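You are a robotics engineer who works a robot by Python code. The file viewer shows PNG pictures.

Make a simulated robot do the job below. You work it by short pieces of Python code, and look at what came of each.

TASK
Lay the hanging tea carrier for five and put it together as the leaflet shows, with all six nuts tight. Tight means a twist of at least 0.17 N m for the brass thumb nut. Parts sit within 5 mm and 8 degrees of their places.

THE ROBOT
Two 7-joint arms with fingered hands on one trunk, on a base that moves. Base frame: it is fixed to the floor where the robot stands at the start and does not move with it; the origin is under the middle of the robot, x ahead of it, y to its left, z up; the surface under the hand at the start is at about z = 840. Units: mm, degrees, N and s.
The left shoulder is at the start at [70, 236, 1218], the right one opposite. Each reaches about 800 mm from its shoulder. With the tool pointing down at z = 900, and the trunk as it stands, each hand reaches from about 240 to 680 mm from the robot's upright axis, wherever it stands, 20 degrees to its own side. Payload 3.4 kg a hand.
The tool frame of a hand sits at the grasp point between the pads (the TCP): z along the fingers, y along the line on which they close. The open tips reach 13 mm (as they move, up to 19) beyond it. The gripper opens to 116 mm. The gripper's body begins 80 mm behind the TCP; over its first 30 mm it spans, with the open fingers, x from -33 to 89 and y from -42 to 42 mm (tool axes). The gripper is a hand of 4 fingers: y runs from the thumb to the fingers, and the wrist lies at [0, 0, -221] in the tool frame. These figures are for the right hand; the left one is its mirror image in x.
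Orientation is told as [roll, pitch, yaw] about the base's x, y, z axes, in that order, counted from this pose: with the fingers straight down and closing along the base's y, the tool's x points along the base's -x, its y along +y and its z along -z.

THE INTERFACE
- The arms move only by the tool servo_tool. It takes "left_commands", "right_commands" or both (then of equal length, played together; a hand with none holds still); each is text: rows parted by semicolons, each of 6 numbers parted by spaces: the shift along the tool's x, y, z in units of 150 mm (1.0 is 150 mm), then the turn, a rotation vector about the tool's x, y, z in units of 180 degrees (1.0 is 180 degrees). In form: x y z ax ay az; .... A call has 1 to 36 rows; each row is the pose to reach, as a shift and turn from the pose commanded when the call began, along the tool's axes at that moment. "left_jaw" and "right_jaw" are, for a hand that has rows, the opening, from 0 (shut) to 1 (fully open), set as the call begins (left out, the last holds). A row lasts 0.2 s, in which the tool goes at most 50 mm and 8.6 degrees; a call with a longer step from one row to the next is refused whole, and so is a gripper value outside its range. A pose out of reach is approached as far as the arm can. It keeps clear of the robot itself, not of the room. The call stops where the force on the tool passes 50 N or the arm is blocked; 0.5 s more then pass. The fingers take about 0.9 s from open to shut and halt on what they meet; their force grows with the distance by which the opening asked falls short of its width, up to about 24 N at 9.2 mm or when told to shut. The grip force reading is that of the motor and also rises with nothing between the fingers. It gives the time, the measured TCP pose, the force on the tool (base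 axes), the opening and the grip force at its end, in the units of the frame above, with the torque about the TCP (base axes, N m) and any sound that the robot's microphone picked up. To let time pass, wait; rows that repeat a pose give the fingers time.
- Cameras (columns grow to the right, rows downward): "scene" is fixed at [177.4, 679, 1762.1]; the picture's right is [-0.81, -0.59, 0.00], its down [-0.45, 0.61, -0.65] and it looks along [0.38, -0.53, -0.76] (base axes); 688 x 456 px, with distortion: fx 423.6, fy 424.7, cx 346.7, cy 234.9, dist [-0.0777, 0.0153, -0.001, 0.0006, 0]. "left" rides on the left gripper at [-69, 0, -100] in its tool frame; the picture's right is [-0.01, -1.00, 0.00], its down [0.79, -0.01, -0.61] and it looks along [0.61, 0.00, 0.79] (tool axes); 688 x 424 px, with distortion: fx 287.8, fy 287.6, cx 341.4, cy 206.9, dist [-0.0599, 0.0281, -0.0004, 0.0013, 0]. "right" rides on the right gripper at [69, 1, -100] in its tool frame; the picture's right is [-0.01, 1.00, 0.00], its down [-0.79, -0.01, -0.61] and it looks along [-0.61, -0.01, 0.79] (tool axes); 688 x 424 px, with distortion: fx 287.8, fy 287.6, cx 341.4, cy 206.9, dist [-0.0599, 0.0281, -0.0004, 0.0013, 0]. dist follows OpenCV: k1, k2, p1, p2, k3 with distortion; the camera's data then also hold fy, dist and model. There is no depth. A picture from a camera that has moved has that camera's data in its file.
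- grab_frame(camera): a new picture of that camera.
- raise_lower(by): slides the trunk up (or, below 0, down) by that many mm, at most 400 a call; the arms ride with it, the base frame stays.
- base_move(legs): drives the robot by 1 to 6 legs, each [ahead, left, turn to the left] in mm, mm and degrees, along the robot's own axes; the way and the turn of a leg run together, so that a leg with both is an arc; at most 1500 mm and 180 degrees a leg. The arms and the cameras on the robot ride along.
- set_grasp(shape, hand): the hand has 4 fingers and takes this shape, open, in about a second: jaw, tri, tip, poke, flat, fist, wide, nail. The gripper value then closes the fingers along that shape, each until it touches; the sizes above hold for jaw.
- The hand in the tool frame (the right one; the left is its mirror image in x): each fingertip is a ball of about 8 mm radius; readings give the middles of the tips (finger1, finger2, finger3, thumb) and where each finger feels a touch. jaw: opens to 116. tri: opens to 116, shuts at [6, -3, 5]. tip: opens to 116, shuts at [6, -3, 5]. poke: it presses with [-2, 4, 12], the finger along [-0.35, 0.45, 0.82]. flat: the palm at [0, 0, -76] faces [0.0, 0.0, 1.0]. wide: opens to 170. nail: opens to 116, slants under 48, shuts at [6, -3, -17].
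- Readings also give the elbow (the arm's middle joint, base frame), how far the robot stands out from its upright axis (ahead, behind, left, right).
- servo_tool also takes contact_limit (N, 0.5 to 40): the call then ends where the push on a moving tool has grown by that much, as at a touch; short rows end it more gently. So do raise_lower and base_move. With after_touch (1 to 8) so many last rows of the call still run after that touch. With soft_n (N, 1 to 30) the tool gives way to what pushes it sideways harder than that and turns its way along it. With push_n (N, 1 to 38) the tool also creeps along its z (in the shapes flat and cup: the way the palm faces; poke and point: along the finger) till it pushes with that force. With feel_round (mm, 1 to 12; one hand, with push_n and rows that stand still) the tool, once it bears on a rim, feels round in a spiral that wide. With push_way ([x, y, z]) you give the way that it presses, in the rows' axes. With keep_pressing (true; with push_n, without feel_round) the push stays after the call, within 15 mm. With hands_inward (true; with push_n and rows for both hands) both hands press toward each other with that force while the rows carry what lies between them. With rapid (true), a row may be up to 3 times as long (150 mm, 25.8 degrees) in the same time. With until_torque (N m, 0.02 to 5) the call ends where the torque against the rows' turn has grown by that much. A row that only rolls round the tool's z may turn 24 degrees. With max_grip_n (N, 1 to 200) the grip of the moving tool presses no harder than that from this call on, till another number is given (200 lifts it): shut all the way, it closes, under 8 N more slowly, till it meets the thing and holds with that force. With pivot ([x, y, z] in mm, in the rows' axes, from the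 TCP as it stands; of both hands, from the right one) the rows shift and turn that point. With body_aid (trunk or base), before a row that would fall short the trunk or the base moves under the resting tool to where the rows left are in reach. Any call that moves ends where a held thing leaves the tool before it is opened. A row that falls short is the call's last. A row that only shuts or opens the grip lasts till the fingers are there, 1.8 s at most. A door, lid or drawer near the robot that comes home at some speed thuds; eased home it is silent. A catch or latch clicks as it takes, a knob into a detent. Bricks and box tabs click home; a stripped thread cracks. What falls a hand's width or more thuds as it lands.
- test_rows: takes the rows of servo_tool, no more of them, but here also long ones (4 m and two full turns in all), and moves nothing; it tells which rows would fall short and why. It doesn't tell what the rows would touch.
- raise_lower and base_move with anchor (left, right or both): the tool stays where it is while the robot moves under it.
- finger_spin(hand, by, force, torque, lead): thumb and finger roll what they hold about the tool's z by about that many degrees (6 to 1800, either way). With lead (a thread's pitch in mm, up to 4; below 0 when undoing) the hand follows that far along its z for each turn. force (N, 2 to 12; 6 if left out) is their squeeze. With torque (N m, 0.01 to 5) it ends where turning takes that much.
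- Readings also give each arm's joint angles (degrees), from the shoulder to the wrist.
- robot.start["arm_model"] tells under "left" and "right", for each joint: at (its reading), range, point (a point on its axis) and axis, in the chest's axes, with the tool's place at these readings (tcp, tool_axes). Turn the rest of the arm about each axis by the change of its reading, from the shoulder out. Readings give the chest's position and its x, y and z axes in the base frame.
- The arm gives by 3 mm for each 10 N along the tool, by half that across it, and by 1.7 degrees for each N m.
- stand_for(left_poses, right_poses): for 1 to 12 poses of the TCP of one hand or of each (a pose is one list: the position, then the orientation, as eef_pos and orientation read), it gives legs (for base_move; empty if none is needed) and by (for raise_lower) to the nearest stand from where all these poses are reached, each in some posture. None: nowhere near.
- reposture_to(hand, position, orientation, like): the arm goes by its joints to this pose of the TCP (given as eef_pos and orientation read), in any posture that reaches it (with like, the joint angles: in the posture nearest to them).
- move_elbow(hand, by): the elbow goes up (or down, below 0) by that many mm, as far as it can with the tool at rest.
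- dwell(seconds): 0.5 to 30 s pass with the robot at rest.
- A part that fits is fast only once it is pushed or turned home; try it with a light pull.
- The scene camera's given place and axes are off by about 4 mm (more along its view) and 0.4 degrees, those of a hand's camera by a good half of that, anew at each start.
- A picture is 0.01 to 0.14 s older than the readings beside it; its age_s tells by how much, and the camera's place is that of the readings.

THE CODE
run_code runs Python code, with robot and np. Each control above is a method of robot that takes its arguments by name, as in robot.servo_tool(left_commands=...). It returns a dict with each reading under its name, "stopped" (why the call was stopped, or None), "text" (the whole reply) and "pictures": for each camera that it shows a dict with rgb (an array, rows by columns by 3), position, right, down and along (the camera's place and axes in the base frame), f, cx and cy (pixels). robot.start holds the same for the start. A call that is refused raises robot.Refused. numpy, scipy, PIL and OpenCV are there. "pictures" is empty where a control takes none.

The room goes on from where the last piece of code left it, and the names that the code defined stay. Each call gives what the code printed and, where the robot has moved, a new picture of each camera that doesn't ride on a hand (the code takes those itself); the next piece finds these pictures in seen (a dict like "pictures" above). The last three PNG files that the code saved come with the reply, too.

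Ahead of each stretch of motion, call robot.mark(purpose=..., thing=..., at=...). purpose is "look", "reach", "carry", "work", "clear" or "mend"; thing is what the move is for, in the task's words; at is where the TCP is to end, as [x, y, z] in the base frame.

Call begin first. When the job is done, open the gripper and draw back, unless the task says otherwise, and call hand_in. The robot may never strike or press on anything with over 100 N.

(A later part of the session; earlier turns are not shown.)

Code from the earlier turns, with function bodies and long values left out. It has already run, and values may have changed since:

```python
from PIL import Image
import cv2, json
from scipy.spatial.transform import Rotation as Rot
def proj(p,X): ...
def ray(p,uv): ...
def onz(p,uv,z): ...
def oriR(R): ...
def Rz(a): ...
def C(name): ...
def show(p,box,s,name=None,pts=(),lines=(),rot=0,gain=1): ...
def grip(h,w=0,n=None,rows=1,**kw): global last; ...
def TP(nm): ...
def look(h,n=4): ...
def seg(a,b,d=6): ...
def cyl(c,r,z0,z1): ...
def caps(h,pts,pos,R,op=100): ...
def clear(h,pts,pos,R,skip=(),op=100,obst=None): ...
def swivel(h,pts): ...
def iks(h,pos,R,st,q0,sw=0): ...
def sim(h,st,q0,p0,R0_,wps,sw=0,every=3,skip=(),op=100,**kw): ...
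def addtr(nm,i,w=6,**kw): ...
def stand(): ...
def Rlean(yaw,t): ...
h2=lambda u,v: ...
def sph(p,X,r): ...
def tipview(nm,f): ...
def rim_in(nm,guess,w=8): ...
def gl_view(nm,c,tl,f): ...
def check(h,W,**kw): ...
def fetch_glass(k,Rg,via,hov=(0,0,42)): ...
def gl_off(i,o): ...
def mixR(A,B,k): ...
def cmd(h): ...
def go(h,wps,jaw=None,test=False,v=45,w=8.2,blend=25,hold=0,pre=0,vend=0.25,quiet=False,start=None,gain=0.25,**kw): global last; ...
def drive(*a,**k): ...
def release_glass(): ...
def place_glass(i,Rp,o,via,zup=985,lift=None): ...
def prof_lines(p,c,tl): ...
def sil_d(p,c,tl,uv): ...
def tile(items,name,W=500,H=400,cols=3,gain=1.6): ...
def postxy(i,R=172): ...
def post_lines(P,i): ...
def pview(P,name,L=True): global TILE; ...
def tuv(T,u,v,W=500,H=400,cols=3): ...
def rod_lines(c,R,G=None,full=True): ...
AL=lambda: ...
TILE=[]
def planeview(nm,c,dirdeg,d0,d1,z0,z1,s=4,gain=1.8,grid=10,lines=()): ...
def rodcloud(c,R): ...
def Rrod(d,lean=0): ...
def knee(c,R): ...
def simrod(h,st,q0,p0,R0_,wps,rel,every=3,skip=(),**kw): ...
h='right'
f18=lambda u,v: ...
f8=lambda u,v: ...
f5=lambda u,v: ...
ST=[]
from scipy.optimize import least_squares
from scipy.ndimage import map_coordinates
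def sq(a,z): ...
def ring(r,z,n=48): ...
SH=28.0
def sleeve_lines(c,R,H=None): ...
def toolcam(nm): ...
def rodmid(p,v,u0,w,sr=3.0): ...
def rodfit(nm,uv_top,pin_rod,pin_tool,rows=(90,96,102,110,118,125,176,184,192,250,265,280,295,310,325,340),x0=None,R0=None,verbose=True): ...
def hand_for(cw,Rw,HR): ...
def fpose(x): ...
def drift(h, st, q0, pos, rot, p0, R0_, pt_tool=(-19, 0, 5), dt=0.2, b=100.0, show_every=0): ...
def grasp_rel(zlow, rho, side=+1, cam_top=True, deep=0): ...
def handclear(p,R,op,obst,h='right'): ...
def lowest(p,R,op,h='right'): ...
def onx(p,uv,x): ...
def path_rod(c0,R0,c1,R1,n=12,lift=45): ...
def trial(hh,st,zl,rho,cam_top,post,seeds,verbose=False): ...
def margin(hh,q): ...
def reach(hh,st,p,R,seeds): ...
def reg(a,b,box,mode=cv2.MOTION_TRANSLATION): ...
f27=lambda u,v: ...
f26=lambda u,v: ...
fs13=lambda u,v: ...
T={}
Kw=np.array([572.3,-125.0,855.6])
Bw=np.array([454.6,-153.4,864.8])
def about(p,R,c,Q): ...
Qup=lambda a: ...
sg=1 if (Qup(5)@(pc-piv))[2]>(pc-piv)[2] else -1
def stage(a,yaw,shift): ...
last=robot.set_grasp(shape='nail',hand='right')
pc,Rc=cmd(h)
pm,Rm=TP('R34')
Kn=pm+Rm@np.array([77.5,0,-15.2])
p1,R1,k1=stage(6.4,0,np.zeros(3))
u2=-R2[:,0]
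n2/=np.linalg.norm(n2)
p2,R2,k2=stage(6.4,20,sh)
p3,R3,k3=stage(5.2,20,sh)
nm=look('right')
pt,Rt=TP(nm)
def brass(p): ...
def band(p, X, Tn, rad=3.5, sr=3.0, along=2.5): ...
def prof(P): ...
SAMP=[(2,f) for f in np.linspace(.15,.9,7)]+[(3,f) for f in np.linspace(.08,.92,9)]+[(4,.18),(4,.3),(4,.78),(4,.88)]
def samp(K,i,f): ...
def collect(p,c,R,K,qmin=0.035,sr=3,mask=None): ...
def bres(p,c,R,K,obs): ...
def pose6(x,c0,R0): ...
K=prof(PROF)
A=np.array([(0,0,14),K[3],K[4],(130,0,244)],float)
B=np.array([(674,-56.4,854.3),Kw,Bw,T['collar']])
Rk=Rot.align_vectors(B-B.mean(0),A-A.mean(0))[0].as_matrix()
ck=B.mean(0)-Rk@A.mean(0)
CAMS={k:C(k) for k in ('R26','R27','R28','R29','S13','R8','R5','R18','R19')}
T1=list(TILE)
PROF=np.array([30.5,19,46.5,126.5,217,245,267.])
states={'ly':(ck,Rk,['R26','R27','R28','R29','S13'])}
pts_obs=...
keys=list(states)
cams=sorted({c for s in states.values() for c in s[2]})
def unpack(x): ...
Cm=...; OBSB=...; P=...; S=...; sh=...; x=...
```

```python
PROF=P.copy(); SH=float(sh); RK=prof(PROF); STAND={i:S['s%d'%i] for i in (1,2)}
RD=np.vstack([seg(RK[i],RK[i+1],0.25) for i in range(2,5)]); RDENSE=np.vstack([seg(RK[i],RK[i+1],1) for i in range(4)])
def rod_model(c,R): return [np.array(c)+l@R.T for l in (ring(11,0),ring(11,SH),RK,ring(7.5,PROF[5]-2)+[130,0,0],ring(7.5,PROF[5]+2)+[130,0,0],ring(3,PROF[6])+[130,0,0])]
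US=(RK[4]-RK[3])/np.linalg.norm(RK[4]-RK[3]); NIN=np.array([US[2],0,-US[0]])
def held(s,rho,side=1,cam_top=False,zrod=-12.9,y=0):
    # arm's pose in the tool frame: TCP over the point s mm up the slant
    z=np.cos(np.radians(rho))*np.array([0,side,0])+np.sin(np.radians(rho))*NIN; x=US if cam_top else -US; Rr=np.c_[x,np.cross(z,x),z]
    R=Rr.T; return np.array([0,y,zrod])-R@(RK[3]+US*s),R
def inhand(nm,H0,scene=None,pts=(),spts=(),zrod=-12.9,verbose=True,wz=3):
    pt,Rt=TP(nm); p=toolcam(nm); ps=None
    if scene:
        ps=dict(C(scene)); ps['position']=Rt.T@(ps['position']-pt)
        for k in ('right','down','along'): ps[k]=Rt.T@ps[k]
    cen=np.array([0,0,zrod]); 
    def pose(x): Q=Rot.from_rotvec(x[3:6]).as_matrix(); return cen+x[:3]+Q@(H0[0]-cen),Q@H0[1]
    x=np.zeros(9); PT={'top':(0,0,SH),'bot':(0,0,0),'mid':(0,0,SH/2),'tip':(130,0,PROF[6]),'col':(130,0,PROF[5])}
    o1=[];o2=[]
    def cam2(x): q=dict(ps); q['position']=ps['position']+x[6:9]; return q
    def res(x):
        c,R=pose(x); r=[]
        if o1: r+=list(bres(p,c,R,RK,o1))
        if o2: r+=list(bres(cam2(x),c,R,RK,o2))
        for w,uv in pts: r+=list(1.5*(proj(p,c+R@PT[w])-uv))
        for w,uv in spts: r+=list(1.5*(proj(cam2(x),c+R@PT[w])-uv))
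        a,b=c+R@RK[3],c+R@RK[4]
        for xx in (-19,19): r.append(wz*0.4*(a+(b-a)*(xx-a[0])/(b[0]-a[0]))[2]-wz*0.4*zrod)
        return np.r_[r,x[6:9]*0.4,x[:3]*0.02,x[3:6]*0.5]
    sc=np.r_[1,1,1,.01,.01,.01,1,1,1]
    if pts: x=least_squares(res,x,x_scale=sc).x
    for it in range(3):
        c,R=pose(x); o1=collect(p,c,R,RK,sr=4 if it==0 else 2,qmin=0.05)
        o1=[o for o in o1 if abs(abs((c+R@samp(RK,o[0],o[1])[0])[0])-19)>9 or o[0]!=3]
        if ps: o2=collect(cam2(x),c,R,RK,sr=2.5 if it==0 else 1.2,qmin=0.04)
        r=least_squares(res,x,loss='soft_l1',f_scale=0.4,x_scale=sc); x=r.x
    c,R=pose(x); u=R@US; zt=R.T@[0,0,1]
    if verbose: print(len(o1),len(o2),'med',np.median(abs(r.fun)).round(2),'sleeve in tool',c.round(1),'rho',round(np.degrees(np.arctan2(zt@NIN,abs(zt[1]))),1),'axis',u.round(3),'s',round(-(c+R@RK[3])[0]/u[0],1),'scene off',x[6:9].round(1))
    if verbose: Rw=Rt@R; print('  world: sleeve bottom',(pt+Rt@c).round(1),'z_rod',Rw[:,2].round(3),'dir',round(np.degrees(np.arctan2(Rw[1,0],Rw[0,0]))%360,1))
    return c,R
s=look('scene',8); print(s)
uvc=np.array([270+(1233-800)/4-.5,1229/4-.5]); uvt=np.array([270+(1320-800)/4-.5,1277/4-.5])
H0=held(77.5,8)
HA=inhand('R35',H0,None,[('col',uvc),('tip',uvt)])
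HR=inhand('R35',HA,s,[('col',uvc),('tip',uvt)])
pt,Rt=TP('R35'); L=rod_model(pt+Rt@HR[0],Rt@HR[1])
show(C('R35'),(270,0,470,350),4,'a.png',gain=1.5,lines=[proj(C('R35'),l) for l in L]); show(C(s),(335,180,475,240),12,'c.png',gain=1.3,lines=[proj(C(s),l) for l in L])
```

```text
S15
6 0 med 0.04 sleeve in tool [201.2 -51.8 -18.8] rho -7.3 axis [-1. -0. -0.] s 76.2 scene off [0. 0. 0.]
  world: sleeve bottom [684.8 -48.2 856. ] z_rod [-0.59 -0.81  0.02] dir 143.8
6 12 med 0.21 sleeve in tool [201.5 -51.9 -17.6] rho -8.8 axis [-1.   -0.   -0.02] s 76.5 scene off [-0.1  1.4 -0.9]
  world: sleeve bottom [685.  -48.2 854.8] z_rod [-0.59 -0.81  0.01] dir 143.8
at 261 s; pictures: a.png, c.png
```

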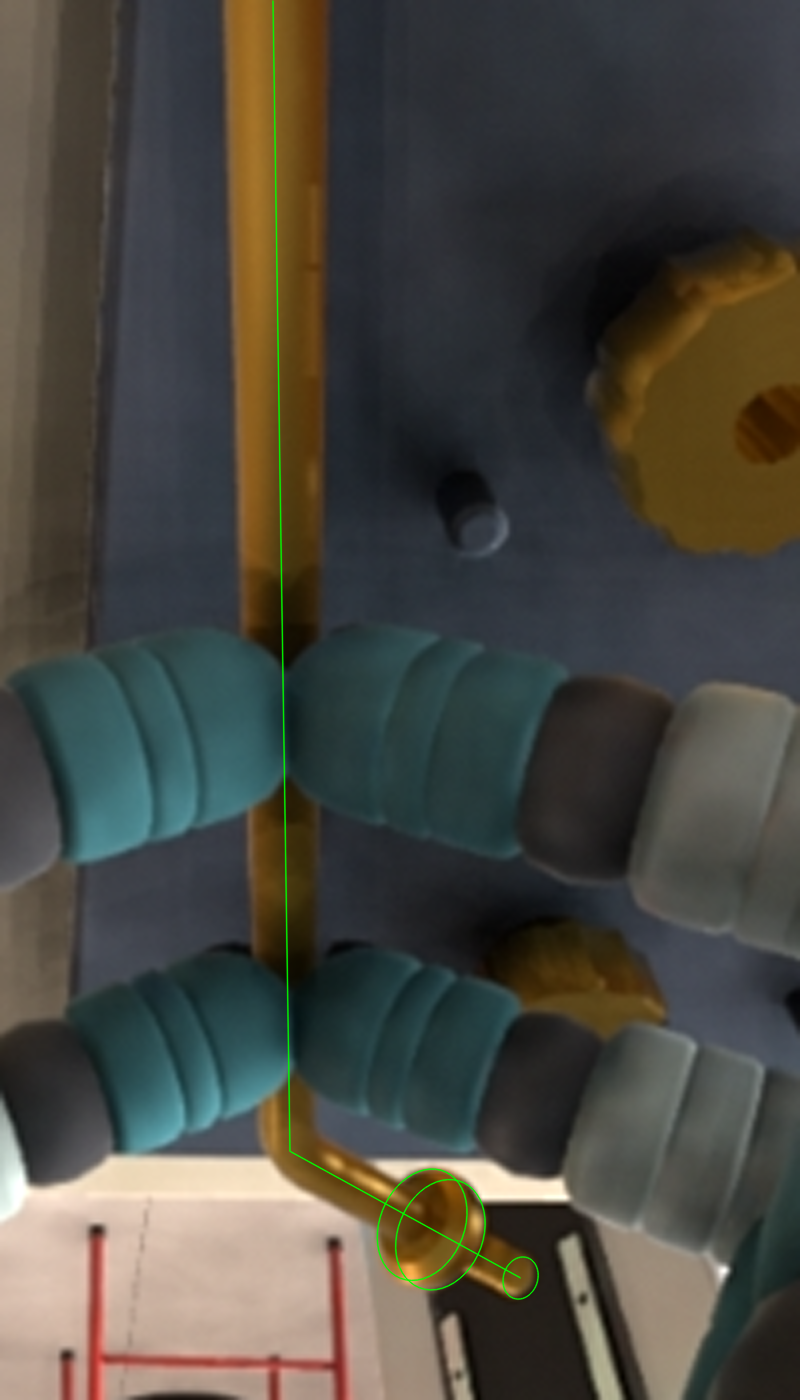

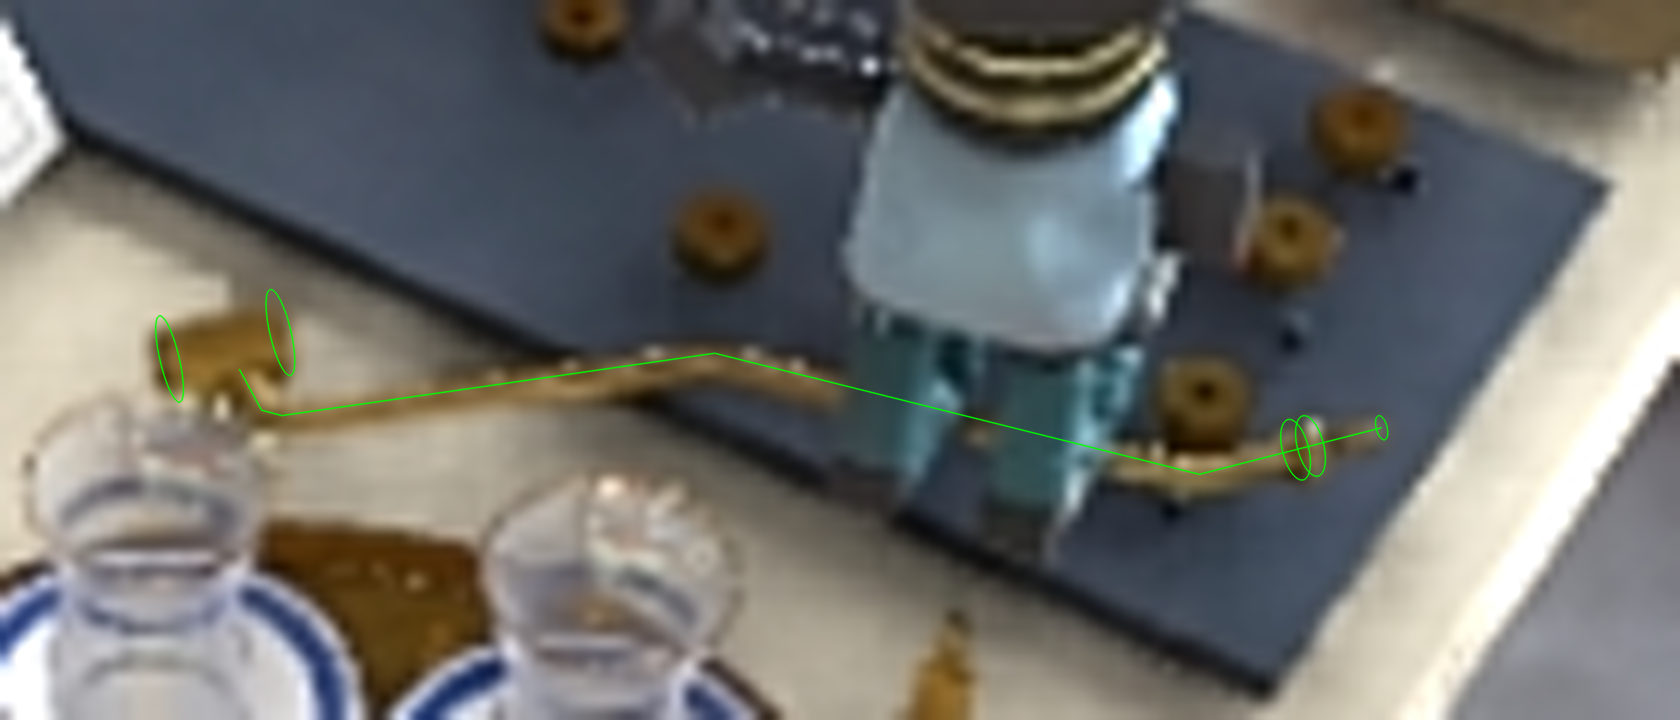

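```python
def widths(nm,rows,z0):
    p=toolcam(nm); S=brass(p); out=[]
    im=p['flt'].astype(float)
    for v in rows:
        row=im[v-3:v+4].mean(0); s=row[:,0]-row[:,2]
        uc=int(round(proj(p,np.array([30,0,z0]))[0])); seg_=np.arange(uc-24,uc+25); g=np.gradient(cv2.GaussianBlur(s[None,seg_],(0,0),0.6)[0])
        def pk(g,lo,hi): k=lo+np.argmax(g[lo:hi]); return k+0.5*(g[k-1]-g[k+1])/(g[k-1]-2*g[k]+g[k+1])
        a=seg_[0]+pk(g,2,22); b=seg_[0]+pk(-g,27,47)
        da,db=ray(p,np.array([a,v]))[0],ray(p,np.array([b,v]))[0]; ang=np.arccos(da@db); dm=(da+db)/np.linalg.norm(da+db)
        # distance from the camera to the axis (perpendicular to x) for radius 3.5
        fa=np.arctan2(da[1],da[2]); fb=np.arctan2(db[1],db[2]); D=3.5/np.sin(abs(fb-fa)/2)
        out.append((v,round(b-a,2),round(p['position'][2]+D*np.cos((fa+fb)/2),1),round(p['position'][1]+D*np.sin((fa+fb)/2),2)))
    return out
for k,z in (('R29',4),('R30',7.8),('R33',-15),('R34',-15),('R35',-12)):
    print(k,widths(k,(20,45,70,95,115),z))
print([ (robot.dwell(seconds=0.5)['right_touch']) for _ in range(1)])
```

```text
R29 [(20, np.float64(21.4), np.float64(10.1), np.float64(1.14)), (45, np.float64(20.25), np.float64(11.5), np.float64(1.12)), (70, np.float64(19.69), np.float64(9.6), np.float64(1.13)), (95, np.float64(19.14), np.float64(7.6), np.float64(1.08)), (115, np.float64(18.06), np.float64(9.5), np.float64(1.08))]
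R30 [(20, np.float64(21.06), np.float64(11.9), np.float64(0.28)), (45, np.float64(20.32), np.float64(11.1), np.float64(0.14)), (70, np.float64(19.61), np.float64(10.1), np.float64(-0.02)), (95, np.float64(18.68), np.float64(10.2), np.float64(-0.21)), (115, np.float64(17.85), np.float64(10.8), np.float64(-0.44))]
R33 [(20, np.float64(25.88), np.float64(-9.0), np.float64(-0.43)), (45, np.float64(24.74), np.float64(-8.8), np.float64(-0.46)), (70, np.float64(23.64), np.float64(-8.8), np.float64(-0.53)), (95, np.float64(22.86), np.float64(-10.0), np.float64(-0.53)), (115, np.float64(22.21), np.float64(-11.0), np.float64(-0.57))]
R34 [(20, np.float64(25.88), np.float64(-9.0), np.float64(-0.12)), (45, np.float64(24.62), np.float64(-8.4), np.float64(-0.17)), (70, np.float64(23.85), np.float64(-9.6), np.float64(-0.21)), (95, np.float64(23.07), np.float64(-10.8), np.float64(-0.21)), (115, np.float64(22.26), np.float64(-11.2), np.float64(-0.27))]
R35 [(20, np.float64(24.85), np.float64(-5.2), np.float64(-0.21)), (45, np.float64(23.9), np.float64(-5.6), np.float64(-0.26)), (70, np.float64(22.89), np.float64(-5.8), np.float64(-0.31)), (95, np.float64(21.94), np.float64(-6.2), np.float64(-0.34)), (115, np.float64(21.25), np.float64(-7.0), np.float64(-0.37))]
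[[[14.0, 3.0, -11.3], [-19.9, 2.4, -11.1], [-18.4, -3.4, -11.0], [14.8, -2.6, -10.3]]]
at 261 s; pictures: scene
```

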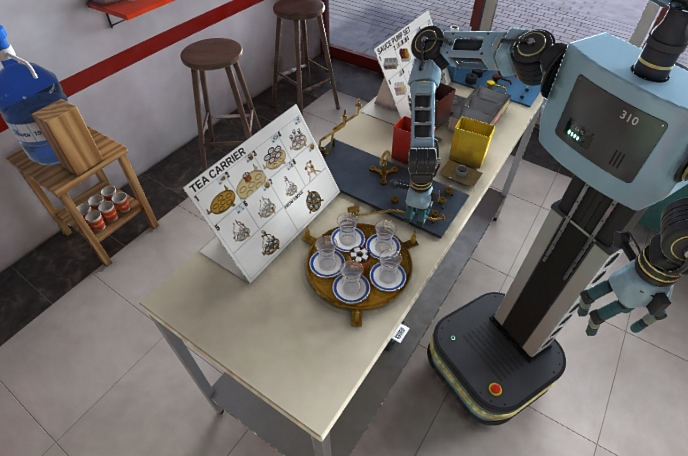

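```python
pc,Rc=cmd(h); pm,Rm=TP('R35'); print(pc,pm)
dz=pc-pm
Kn=pc+Rc@np.array([76.3,-0.2,-10.7]); piv=np.array([676,-52,848.])
p1,R1,k1=stage(2.6,0,np.zeros(3))
_,R2,k2=stage(2.6,20,np.zeros(3)); u2=-R2[:,0]; n2=np.cross([0,0,1],u2); n2/=np.linalg.norm(n2)
sh=np.r_[(T['nB']-34*u2-0.0*n2-k2)[:2],0]; print('shift',sh)
p2,R2,k2=stage(2.6,20,sh); p3,R3,k3=stage(0.9,20,sh)
print(p1,p2,p3,oriR(R3),'knee',k3,'axis over nut',k2+34*u2,k3-34*R3[:,0])
go(h,[(p1,R1),(p2,R2)],v=8,w=3,blend=3,hold=1,gain=0)
print(last['right_fingertips'],last.get('right_touch'),last['right_grip_width'])
nm=look('right'); pt,Rt=TP(nm); print(nm,pt,oriR(Rt)); print('nut in tool',Rt.T@(T['nB']-pt))
show(C(nm),(170,0,520,350),4,'a.png',gain=1.5)
```

```text
[ 497.36 -141.2   859.2 ] [ 497.61 -140.47  856.62]
shift [-29.43   3.2    0.  ]
[ 497.74 -140.63  867.  ] [ 509.37 -193.05  867.  ] [ 509.26 -193.53  861.91] [   5.4    -5.13 -148.53] knee [ 574.26 -152.33  865.68] axis over nut [ 545.52 -169.35  872.89] [ 545.37 -170.01  868.72]
t 262.6 stopped stopped in row 5 (right hand): the held thing left the tool; the commanded pose is now the measured one base [117.5, -281.4, 66.6] chest z 1322.4
right [498.9, -145.8, 865.9] [6.2, -6.4, -166.3] F [0.1, -0.4, -1.0] T [-0.01, -0.01, -0.01] w 1.2 g 11.0 q [52.9, 74.0, -98.1, 118.5, -114.8, 62.7, 13.2]
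  err [0. 0. 0.]
[[19.2, 5.1, -21.0], [-19.1, 7.3, -18.9], [-19.2, -7.1, -19.3], [19.7, -6.1, -19.9]] [None, [-21.3, 2.7, -10.4], [-20.8, -3.0, -11.8], None] 1.2
R36 [ 499.17 -146.42  865.93] [   6.26   -6.43 -166.29]
nut in tool [39.29 33.61 -1.31]
at 263 s; pictures: scene, a.png
```

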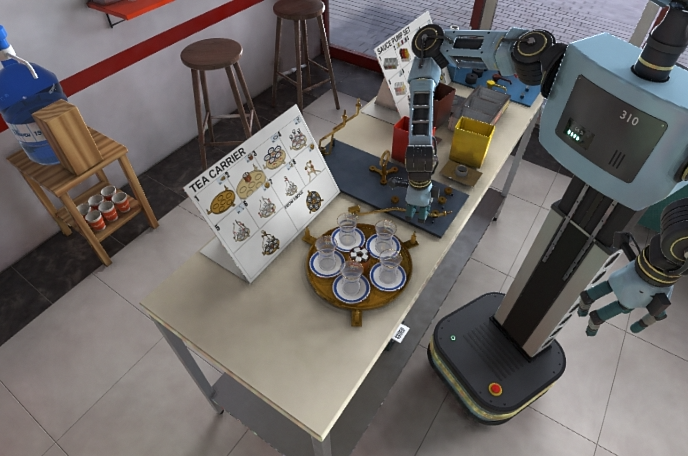

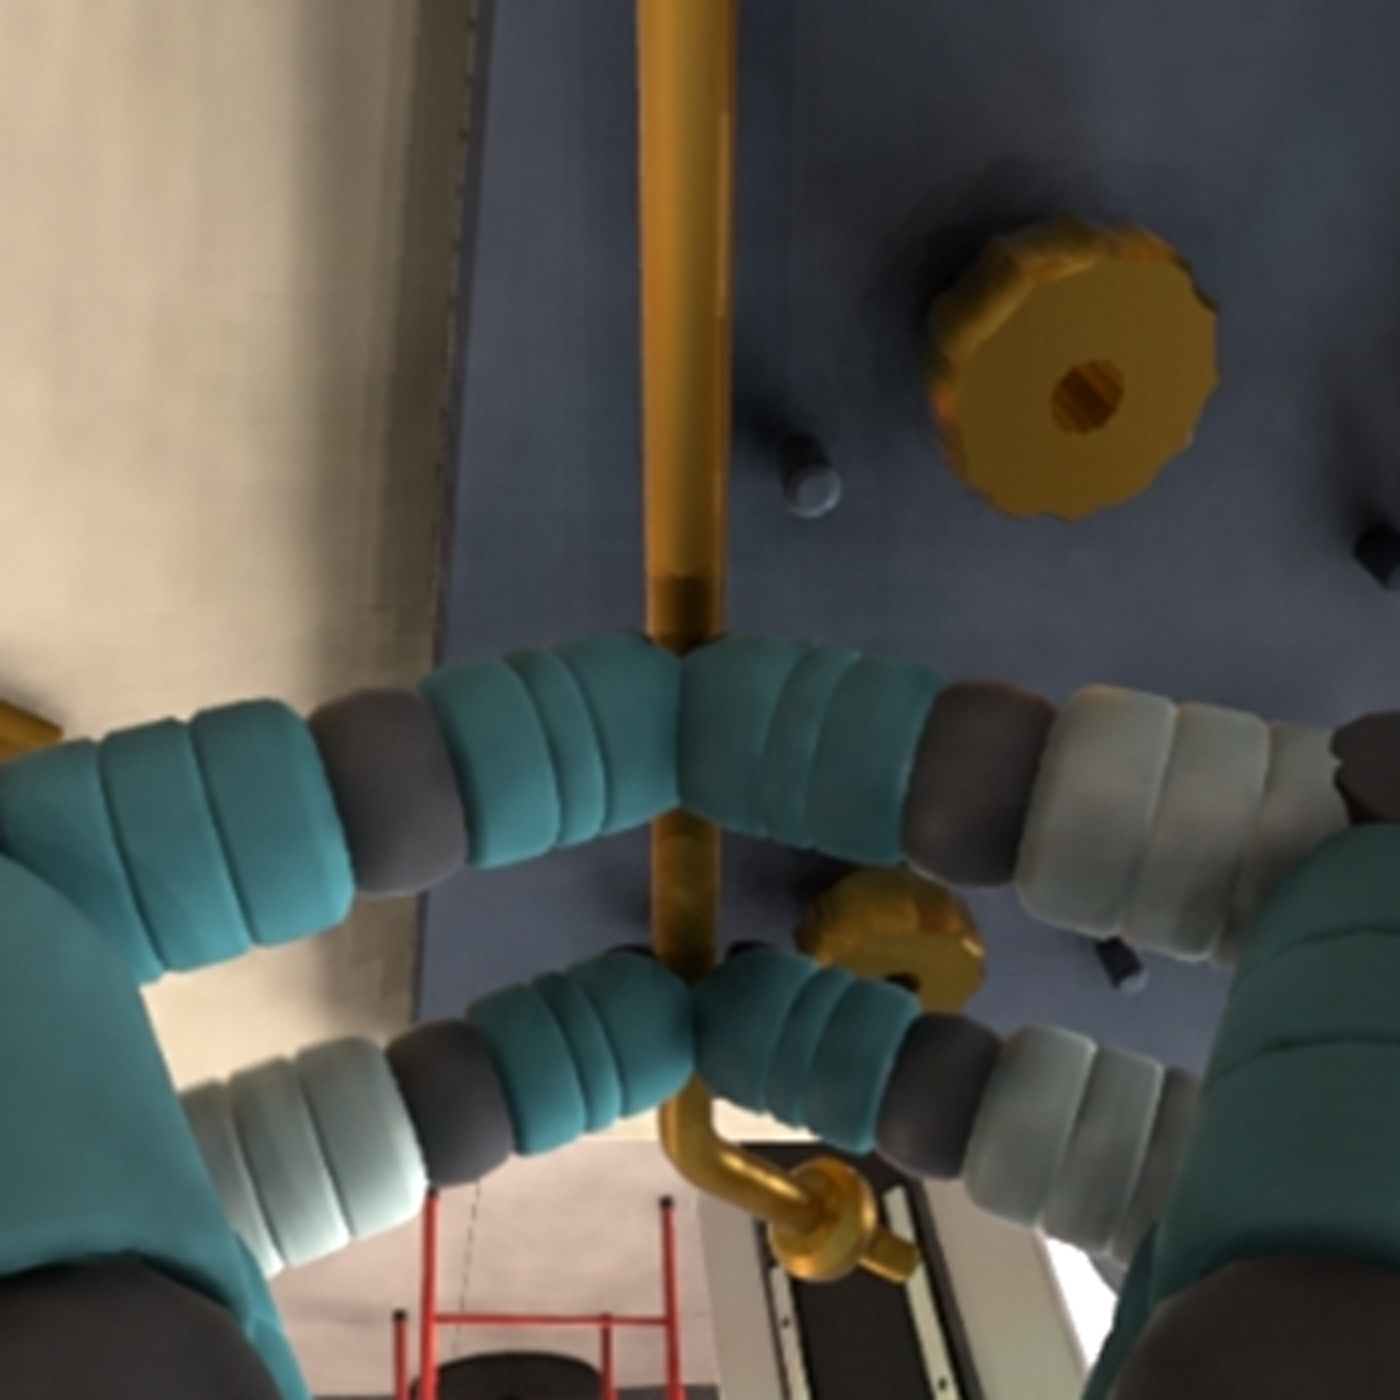

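```python
s=look('scene',8); print(s)
def inhand2(nm,H0,scene,pts,zpin=-10.7):
    pt,Rt=TP(nm); p=C(nm); ps=C(scene); c0,R0=pt+Rt@H0[0],Rt@H0[1]; cen=pt+Rt@[-19,0,zpin]
    def pose(x): Q=Rot.from_rotvec(x[3:6]).as_matrix(); return cen+x[:3]+Q@(c0-cen),Q@R0
    PT={'tip':(130,0,PROF[6]),'col':(130,0,PROF[5])}; o1=[];o2=[]
    def cam2(x): q=dict(ps); q['position']=ps['position']+x[6:9]; return q
    def res(x):
        c,R=pose(x); r=[]
        if o1: r+=list(bres(p,c,R,RK,o1))
        if o2: r+=list(bres(cam2(x),c,R,RK,o2))
        for w,uv in pts: r+=list(1.5*(proj(p,c+R@PT[w])-uv))
        a,b=[Rt.T@(c+R@k-pt) for k in RK[3:5]]; r.append((a+(b-a)*(-19-a[0])/(b[0]-a[0]))[2]-zpin)
        return np.r_[r,0.7*((c+R@[0,0,1])[2]-853),x[6:9]*0.5,x[:3]*0.02,x[3:6]*0.5]
    sc=np.r_[1,1,1,.01,.01,.01,1,1,1]; x=least_squares(res,np.zeros(9),x_scale=sc).x
    for it in range(3):
        c,R=pose(x); o1=[o for o in collect(p,c,R,RK,sr=3,qmin=0.05) if o[0]!=3 or abs(abs((Rt.T@(c+R@samp(RK,o[0],o[1])[0]-pt))[0])-19)>9]; o2=collect(cam2(x),c,R,RK,sr=2,qmin=0.04)
        r=least_squares(res,x,loss='soft_l1',f_scale=0.4,x_scale=sc); x=r.x
    print(len(o1),len(o2),np.median(abs(r.fun)).round(2),x[6:].round(1)); return pose(x)
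cW,RW=inhand2('R36',held(76.5,5,zrod=-10.7),s,[('col',np.array([170+822/4-.5,1221/4-.5])),('tip',np.array([170+905/4-.5,1261/4-.5]))])
print('sleeve',cW+RW@[0,0,14],'knee',cW+RW@RK[3],'s34',cW+RW@(RK[3]+34*US),'bend',cW+RW@RK[4],'y_rod',RW[:,1])
L=rod_model(cW,RW)
show(C('R36'),(270,0,470,350),4,'a.png',gain=1.5,lines=[proj(C('R36'),l) for l in L]); show(C(s),(335,180,475,240),12,'c.png',gain=1.3,lines=[proj(C(s),l) for l in L])
```

```text
S16
7 12 0.16 [ 0.1 -0.5  0.5]
sleeve [673.35 -62.01 852.84] knee [ 571.36 -128.61  863.82] s34 [ 538.64 -136.11  869.22] bend [ 452.5  -155.83  883.46] y_rod [-0.19  0.13 -0.97]
at 263 s; pictures: a.png, c.png
```

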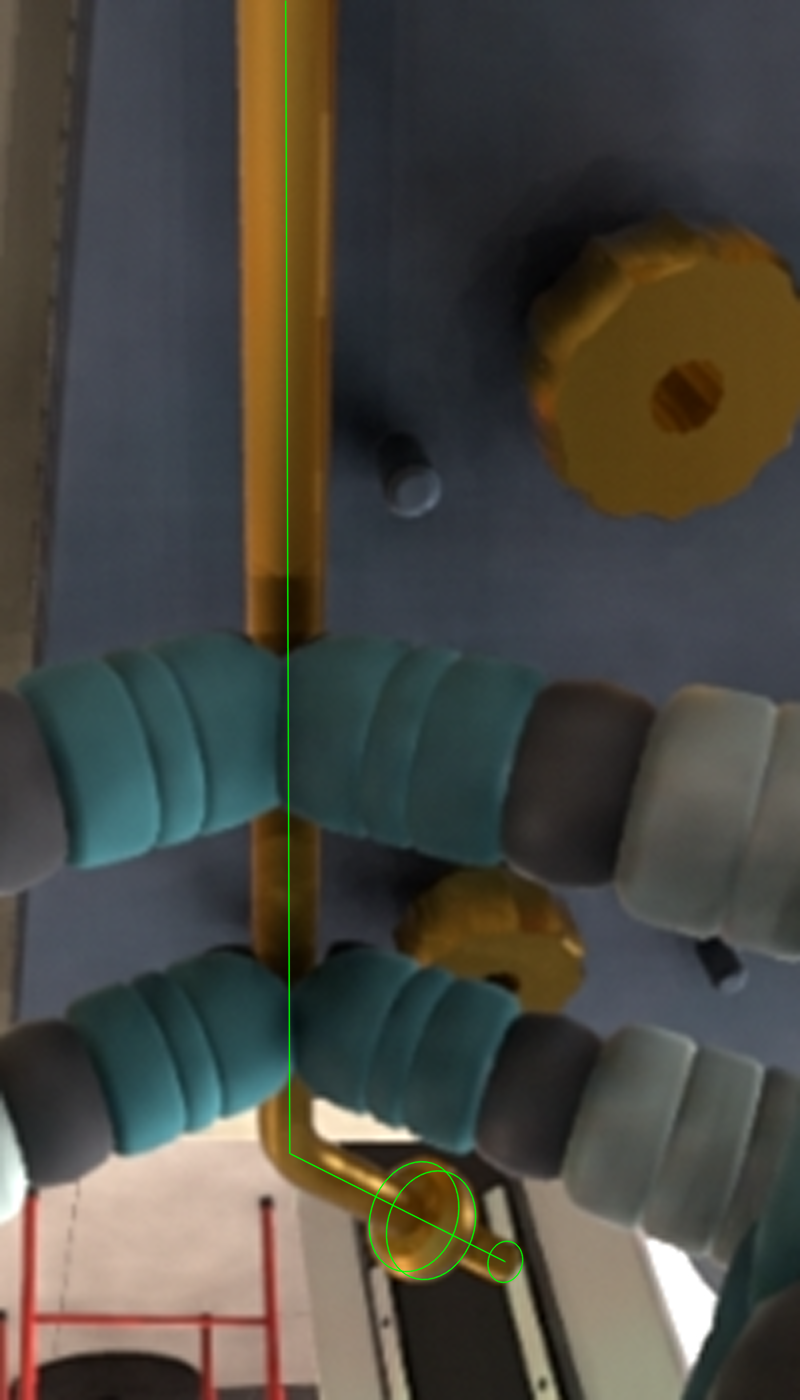

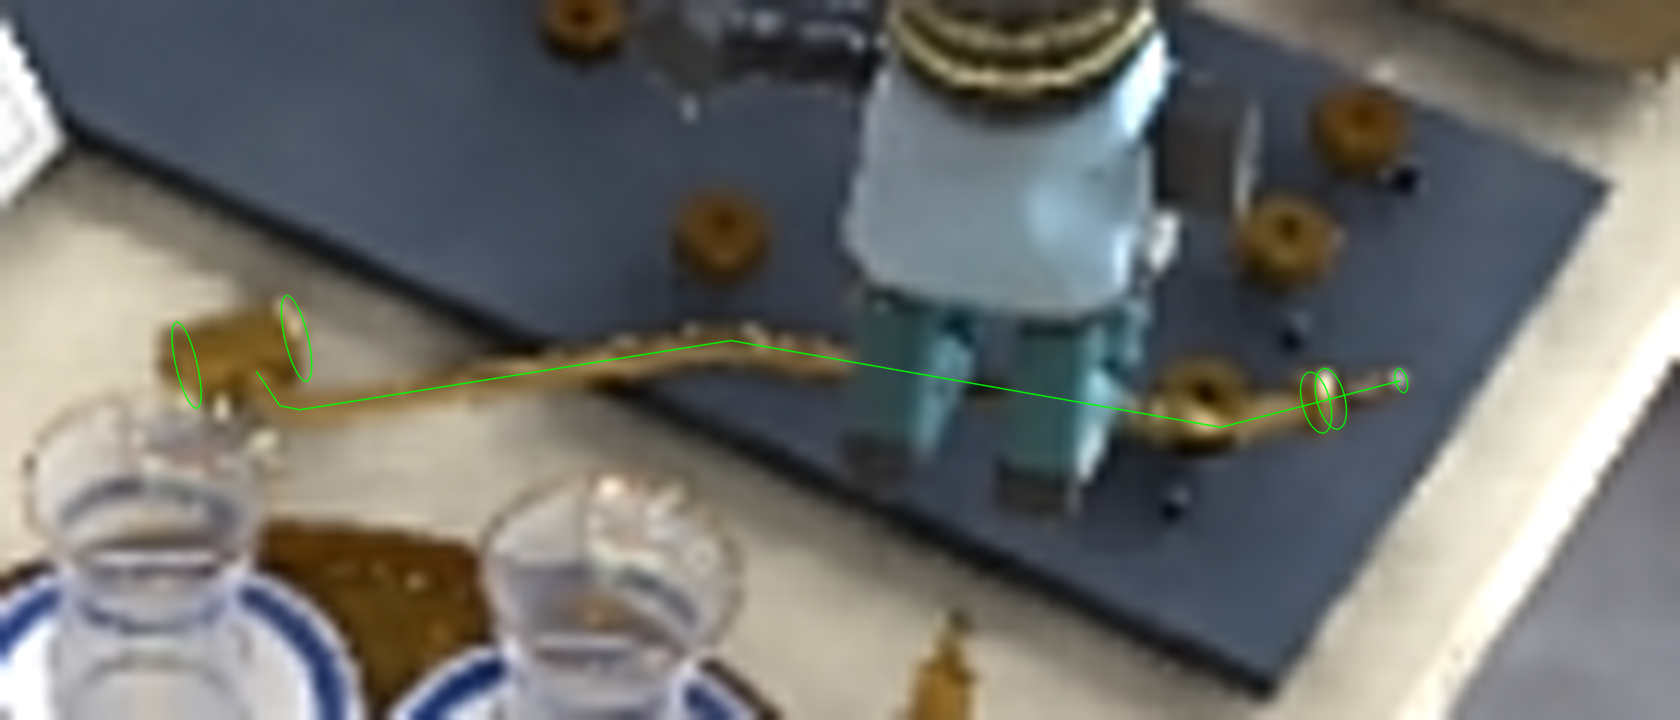

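```python
pc,Rc=cmd(h); pm,Rm=TP('R36'); PF=np.array([-19,0,-10.7])
P0=pc+Rc@PF; print(P0,pm+Rm@PF)
Sl=cW+RW@[0,0,14]; B2=T['nB'][:2]
hd0=np.degrees(np.arctan2(*(RW@US)[[1,0]]))%360
line0=np.degrees(np.arctan2(*((cW+RW@(RK[3]+34*US))-Sl)[[1,0]]))%360; Sf=Sl[:2]+15*np.array([np.cos(np.radians(211)),np.sin(np.radians(211))])
line1=np.degrees(np.arctan2(*(B2-Sf)[[1,0]]))%360; dy=line1-line0; print(hd0,line0,line1,dy,np.linalg.norm(B2-Sf),np.linalg.norm(((cW+RW@(RK[3]+34*US))-Sl)[:2]))
uf=np.array([np.cos(np.radians(hd0+dy)),np.sin(np.radians(hd0+dy))]); Pf=np.r_[B2+uf*60.5,P0[2]+7]; print(Pf)
R1=Qup(sg*1.5)@Rc; R2=Rz(dy)@R1
go(h,[(P0+[0,0,7]-R1@PF,R1),(Pf-R2@PF,R2)],v=5,w=2,blend=3,hold=1,gain=0)
print(last['right_fingertips'],last.get('right_touch'),last['right_grip_width'])
nm=look('right'); pt,Rt=TP(nm); print(nm,pt,oriR(Rt)); print('nut in tool',Rt.T@(T['nB']-pt))
show(C(nm),(170,0,520,350),4,'a.png',gain=1.5)
```

```text
[ 481.43 -148.87  878.59] [ 481.7  -149.48  878.62]
192.89893829386327 208.8133700670446 220.90723785837372 12.093867791329131 152.12270736829512 153.74495574117987
[ 490.69 -194.91  885.59]
t 265.4 stopped None base [117.5, -281.4, 66.6] chest z 1322.4
right [508.3, -187.4, 874.0] [7.1, -7.5, -154.5] F [-0.1, 1.4, -0.9] T [-0.01, 0.0, 0.0] w 0.0 g 11.2 q [51.6, 80.9, -99.5, 123.7, -117.0, 62.8, 0.7]
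  err [1.3  1.17 1.41]
[[19.6, 4.4, -18.4], [-19.0, 4.9, -17.7], [-19.0, -4.8, -19.2], [19.0, -4.8, -17.5]] None 0.0
R37 [ 508.12 -188.83  874.16] [   7.07   -7.52 -154.44]
nut in tool [42.79 -1.68  1.92]
at 265 s; pictures: scene, a.png
```

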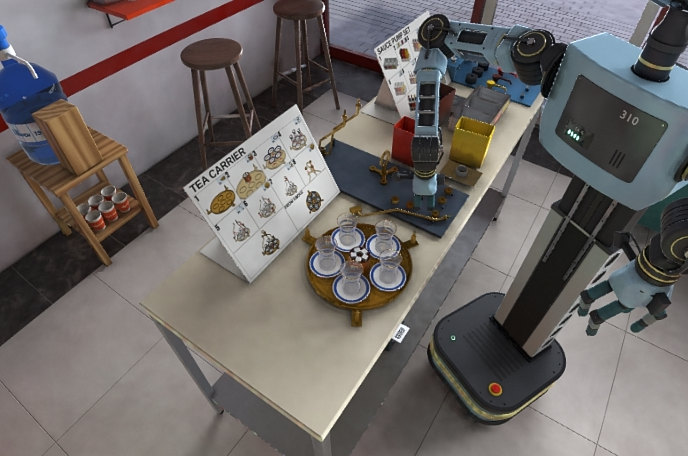

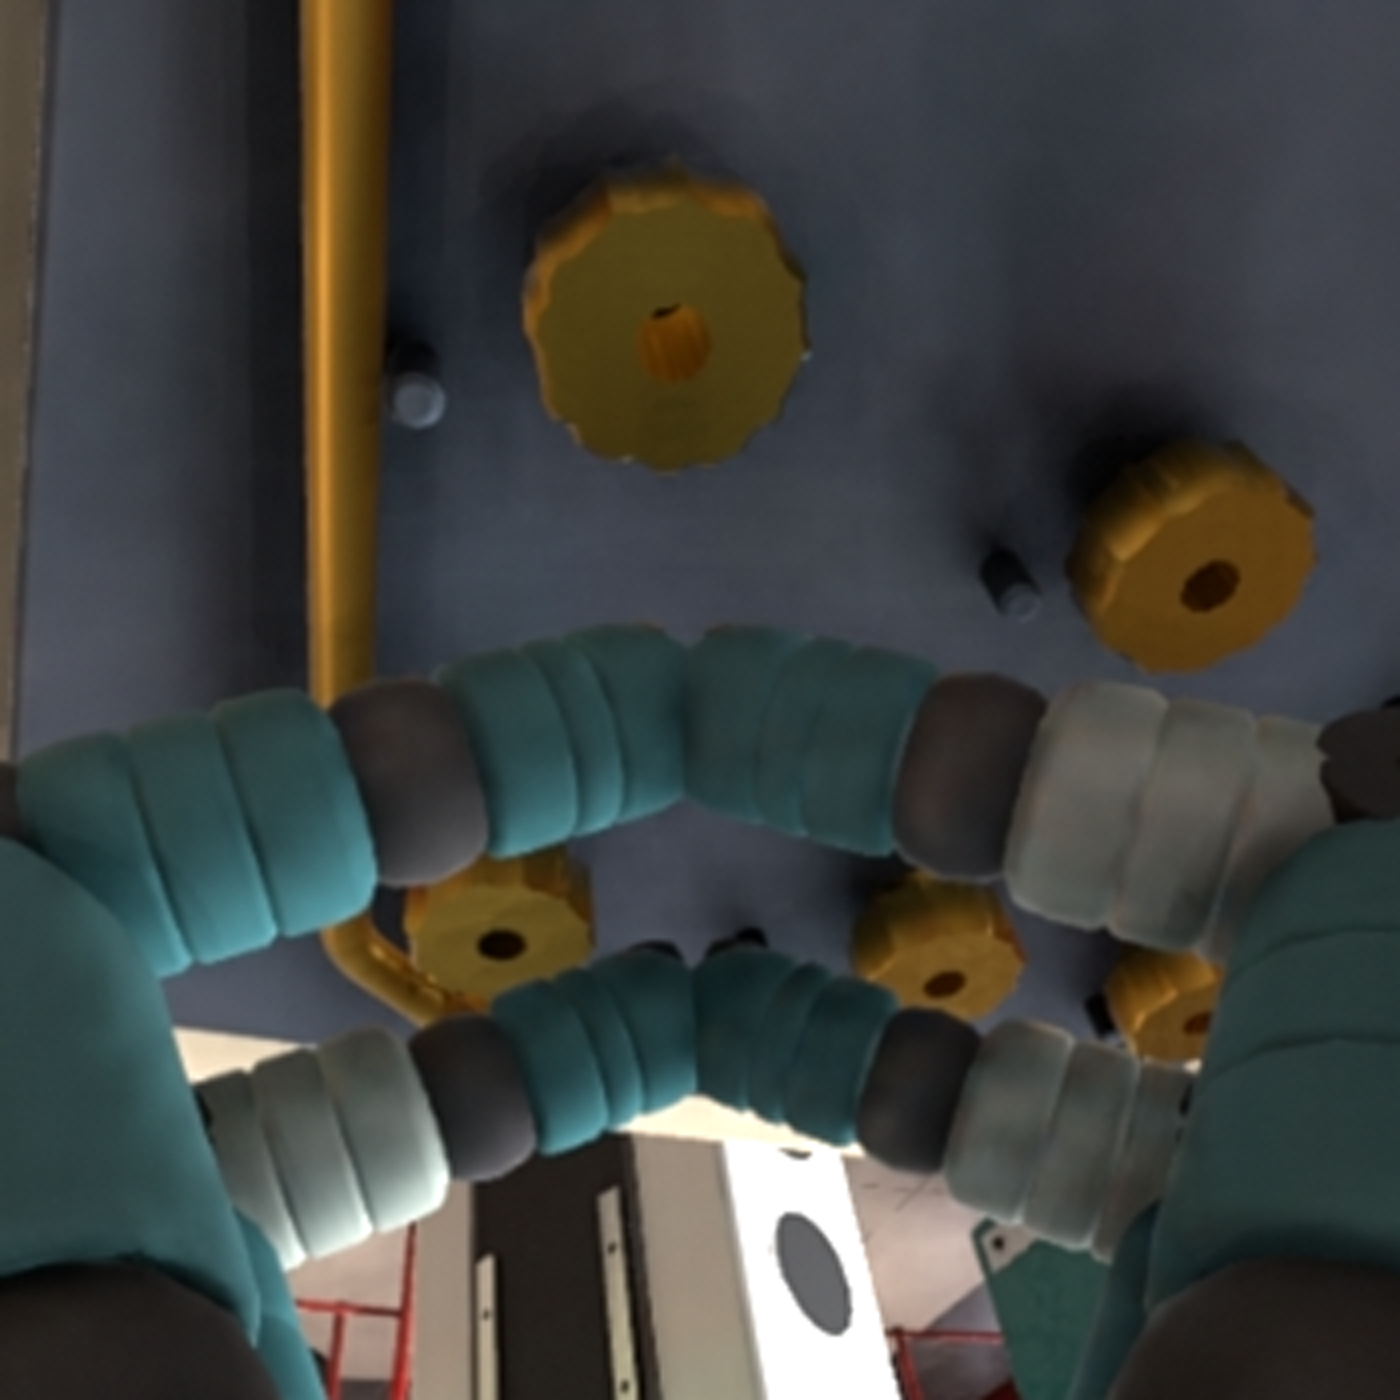

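```python
s=look('scene',8); print(s)
def fit_world(views,c0,R0,pts=(),prior=None,sr0=4,wcam=0.6,K=None,verbose=True):
    # views: picture names; pts: (name,'tip'/'col'/'top'/'bot'/'mid',uv)
    K=RK if K is None else K; cams={k:C(k) for k in views}; cen=c0+R0@[60,0,140]
    PT={'top':(0,0,SH),'bot':(0,0,0),'mid':(0,0,SH/2),'tip':(130,0,PROF[6]),'col':(130,0,PROF[5])}
    def pose(x): Q=Rot.from_rotvec(x[3:6]).as_matrix(); return cen+x[:3]+Q@(c0-cen),Q@R0
    def cam(x,k): i=views.index(k); q=dict(cams[k]); q['position']=q['position']+x[6+3*i:9+3*i]; return q
    O={k:[] for k in views}
    def res(x):
        c,R=pose(x); r=[]
        for k in views:
            if O[k]: r+=list(bres(cam(x,k),c,R,K,O[k]))
        for k,w,uv in pts: r+=list(1.5*(proj(cam(x,k),c+R@PT[w])-uv))
        return np.r_[r,prior(c,R) if prior else [],x[6:]*wcam,x[:3]*0.02,x[3:6]*0.5]
    sc=np.r_[1,1,1,.01,.01,.01,np.ones(3*len(views))]; x=np.zeros(len(sc))
    if pts: x=least_squares(res,x,x_scale=sc).x
    for k in views: cams[k]['_s']=brass(cams[k])
    for it in range(4):
        c,R=pose(x)
        for k in views: O[k]=collect(cam(x,k),c,R,K,sr=(sr0 if k[0]!='S' else min(sr0,3)) if it<2 else 1.5,qmin=0.045)
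        r=least_squares(res,x,loss='soft_l1',f_scale=0.4,x_scale=sc); x=r.x
    if verbose: print({k:len(v) for k,v in O.items()},'med',np.median(abs(r.fun)).round(2),'cam',x[6:].round(1))
    return pose(x)
p=C('R37'); A=onz(p,np.array([170+346/4-.5,10/4-.5]),859); B=onz(p,np.array([170+343/4-.5,680/4-.5]),856); print(A,B)
Q=Rz(5); c0=np.array([672.,-63,853])+Q@(ck-[674,-56.4,854.3]); R0=Q@Rk
show(C(s),(335,180,475,240),12,'c.png',gain=1.3,lines=[proj(C(s),l) for l in rod_model(c0,R0)])
```

```text
S17
[ 556.22 -138.87  859.  ] [ 493.15 -154.75  856.  ]
at 265 s; pictures: c.png
```

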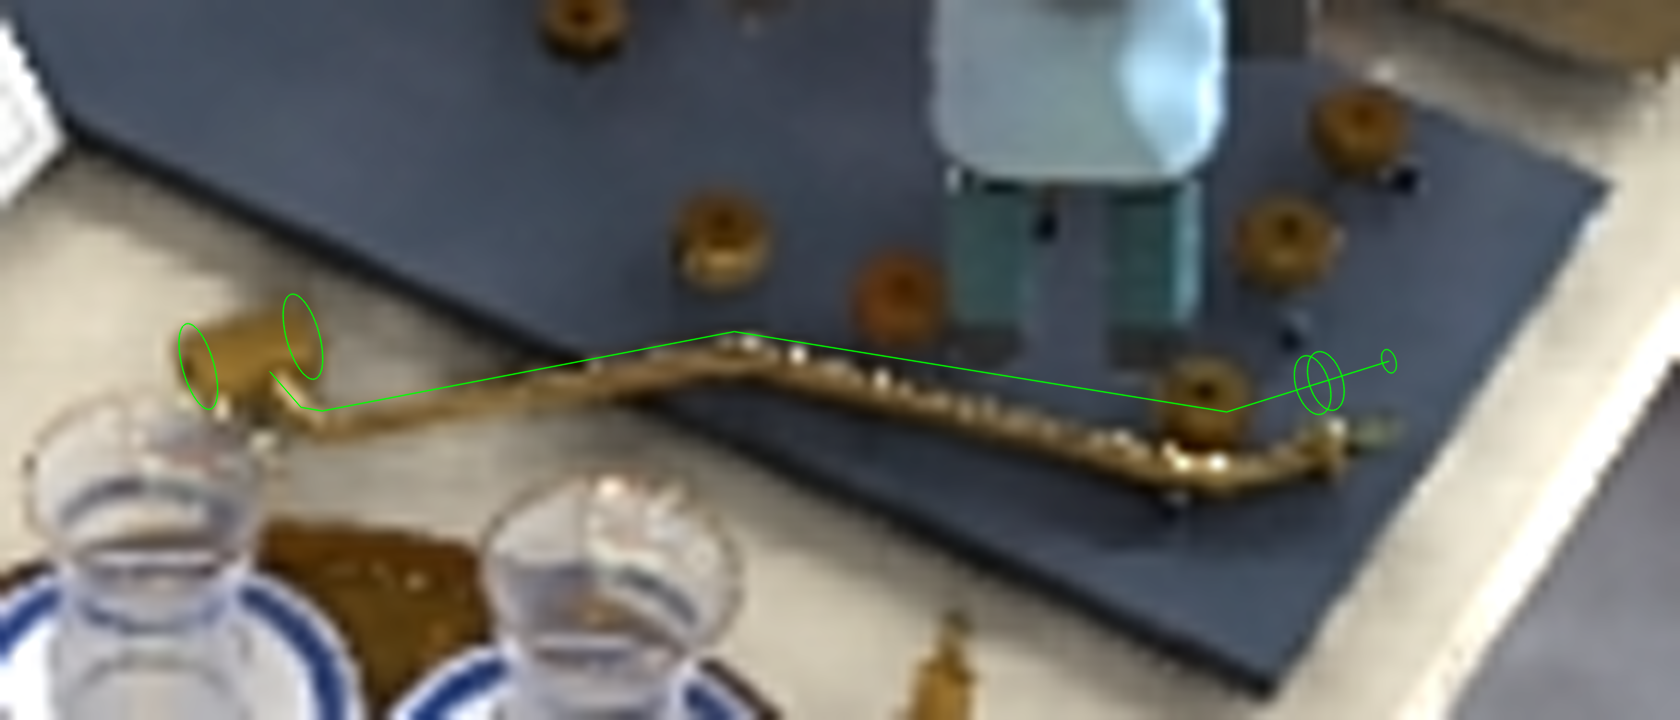

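```python
us=lambda u,v:np.array([335+u/12-.5,180+v/12-.5])
Q=Rz(1); c0=np.array([670.,-64,853])+Q@(ck-[674,-56.4,854.3]); R0=Q@Rk
cW,RW=fit_world(['R37','S17'],c0,R0,[('S17','mid',us(250,357)),('S17','col',us(1327,447)),('S17','tip',us(1397,432))],prior=lambda c,R:[0.7*((c+R@[0,0,14])[2]-853.2),0.7*((c+R@[130,0,PROF[5]])[2]-859.5)],sr0=6)
def rep(c,R): print('sleeve',(c+R@[0,0,SH/2]).round(1),'stub',(c+R@RK[2]).round(1),'knee',(c+R@RK[3]).round(1),'bend',(c+R@RK[4]).round(1),'z_rod',R[:,2].round(3),round(np.degrees(np.arctan2(R[1,2],R[0,2]))%360,1),'slant hd',round(np.degrees(np.arctan2(*(R@US)[[1,0]]))%360,1))
rep(cW,RW); L=rod_model(cW,RW)
show(C('R37'),(170,0,470,350),4,'a.png',gain=1.5,lines=[proj(C('R37'),l) for l in L]); show(C(s),(335,180,475,240),12,'c.png',gain=1.3,lines=[proj(C(s),l) for l in L])
for u in ((1270,690),(650,410),(1607,186)): print(onz(C(s),us(*u),852))
print(onz(C('R33'),np.array([170+452/4-.5,1262/4-.5]),851.7),onz(C('R33'),np.array([170+507/4-.5,10/4-.5]),851.7),onz(C('R33'),np.array([170+1100/4-.5,1305/4-.5]),851.7),'table edge',onz(C('R33'),np.array([170+240/4-.5,1290/4-.5]),842))
```

```text
{'R37': 7, 'S17': 17} med 0.21 cam [-0.4  1.   0.3  0.3 -1.   1. ]
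sleeve [670.9 -64.3 852.7] stub [642.8 -51.2 854.1] knee [ 570.9 -133.6  855.1] bend [ 451.3 -164.2  859.2] z_rod [-0.55 -0.84  0.  ] 237.0 slant hd 194.3
[ 412.37 -116.03  852.  ]
[ 580.17 -106.68  852.  ]
[ 421.4  -323.92  852.  ]
[ 415.65 -122.82  851.7 ] [ 560.07 -116.44  851.7 ] [ 420.85 -217.59  851.7 ] table edge [384.82 -89.31 842.  ]
at 265 s; pictures: a.png, c.png
```

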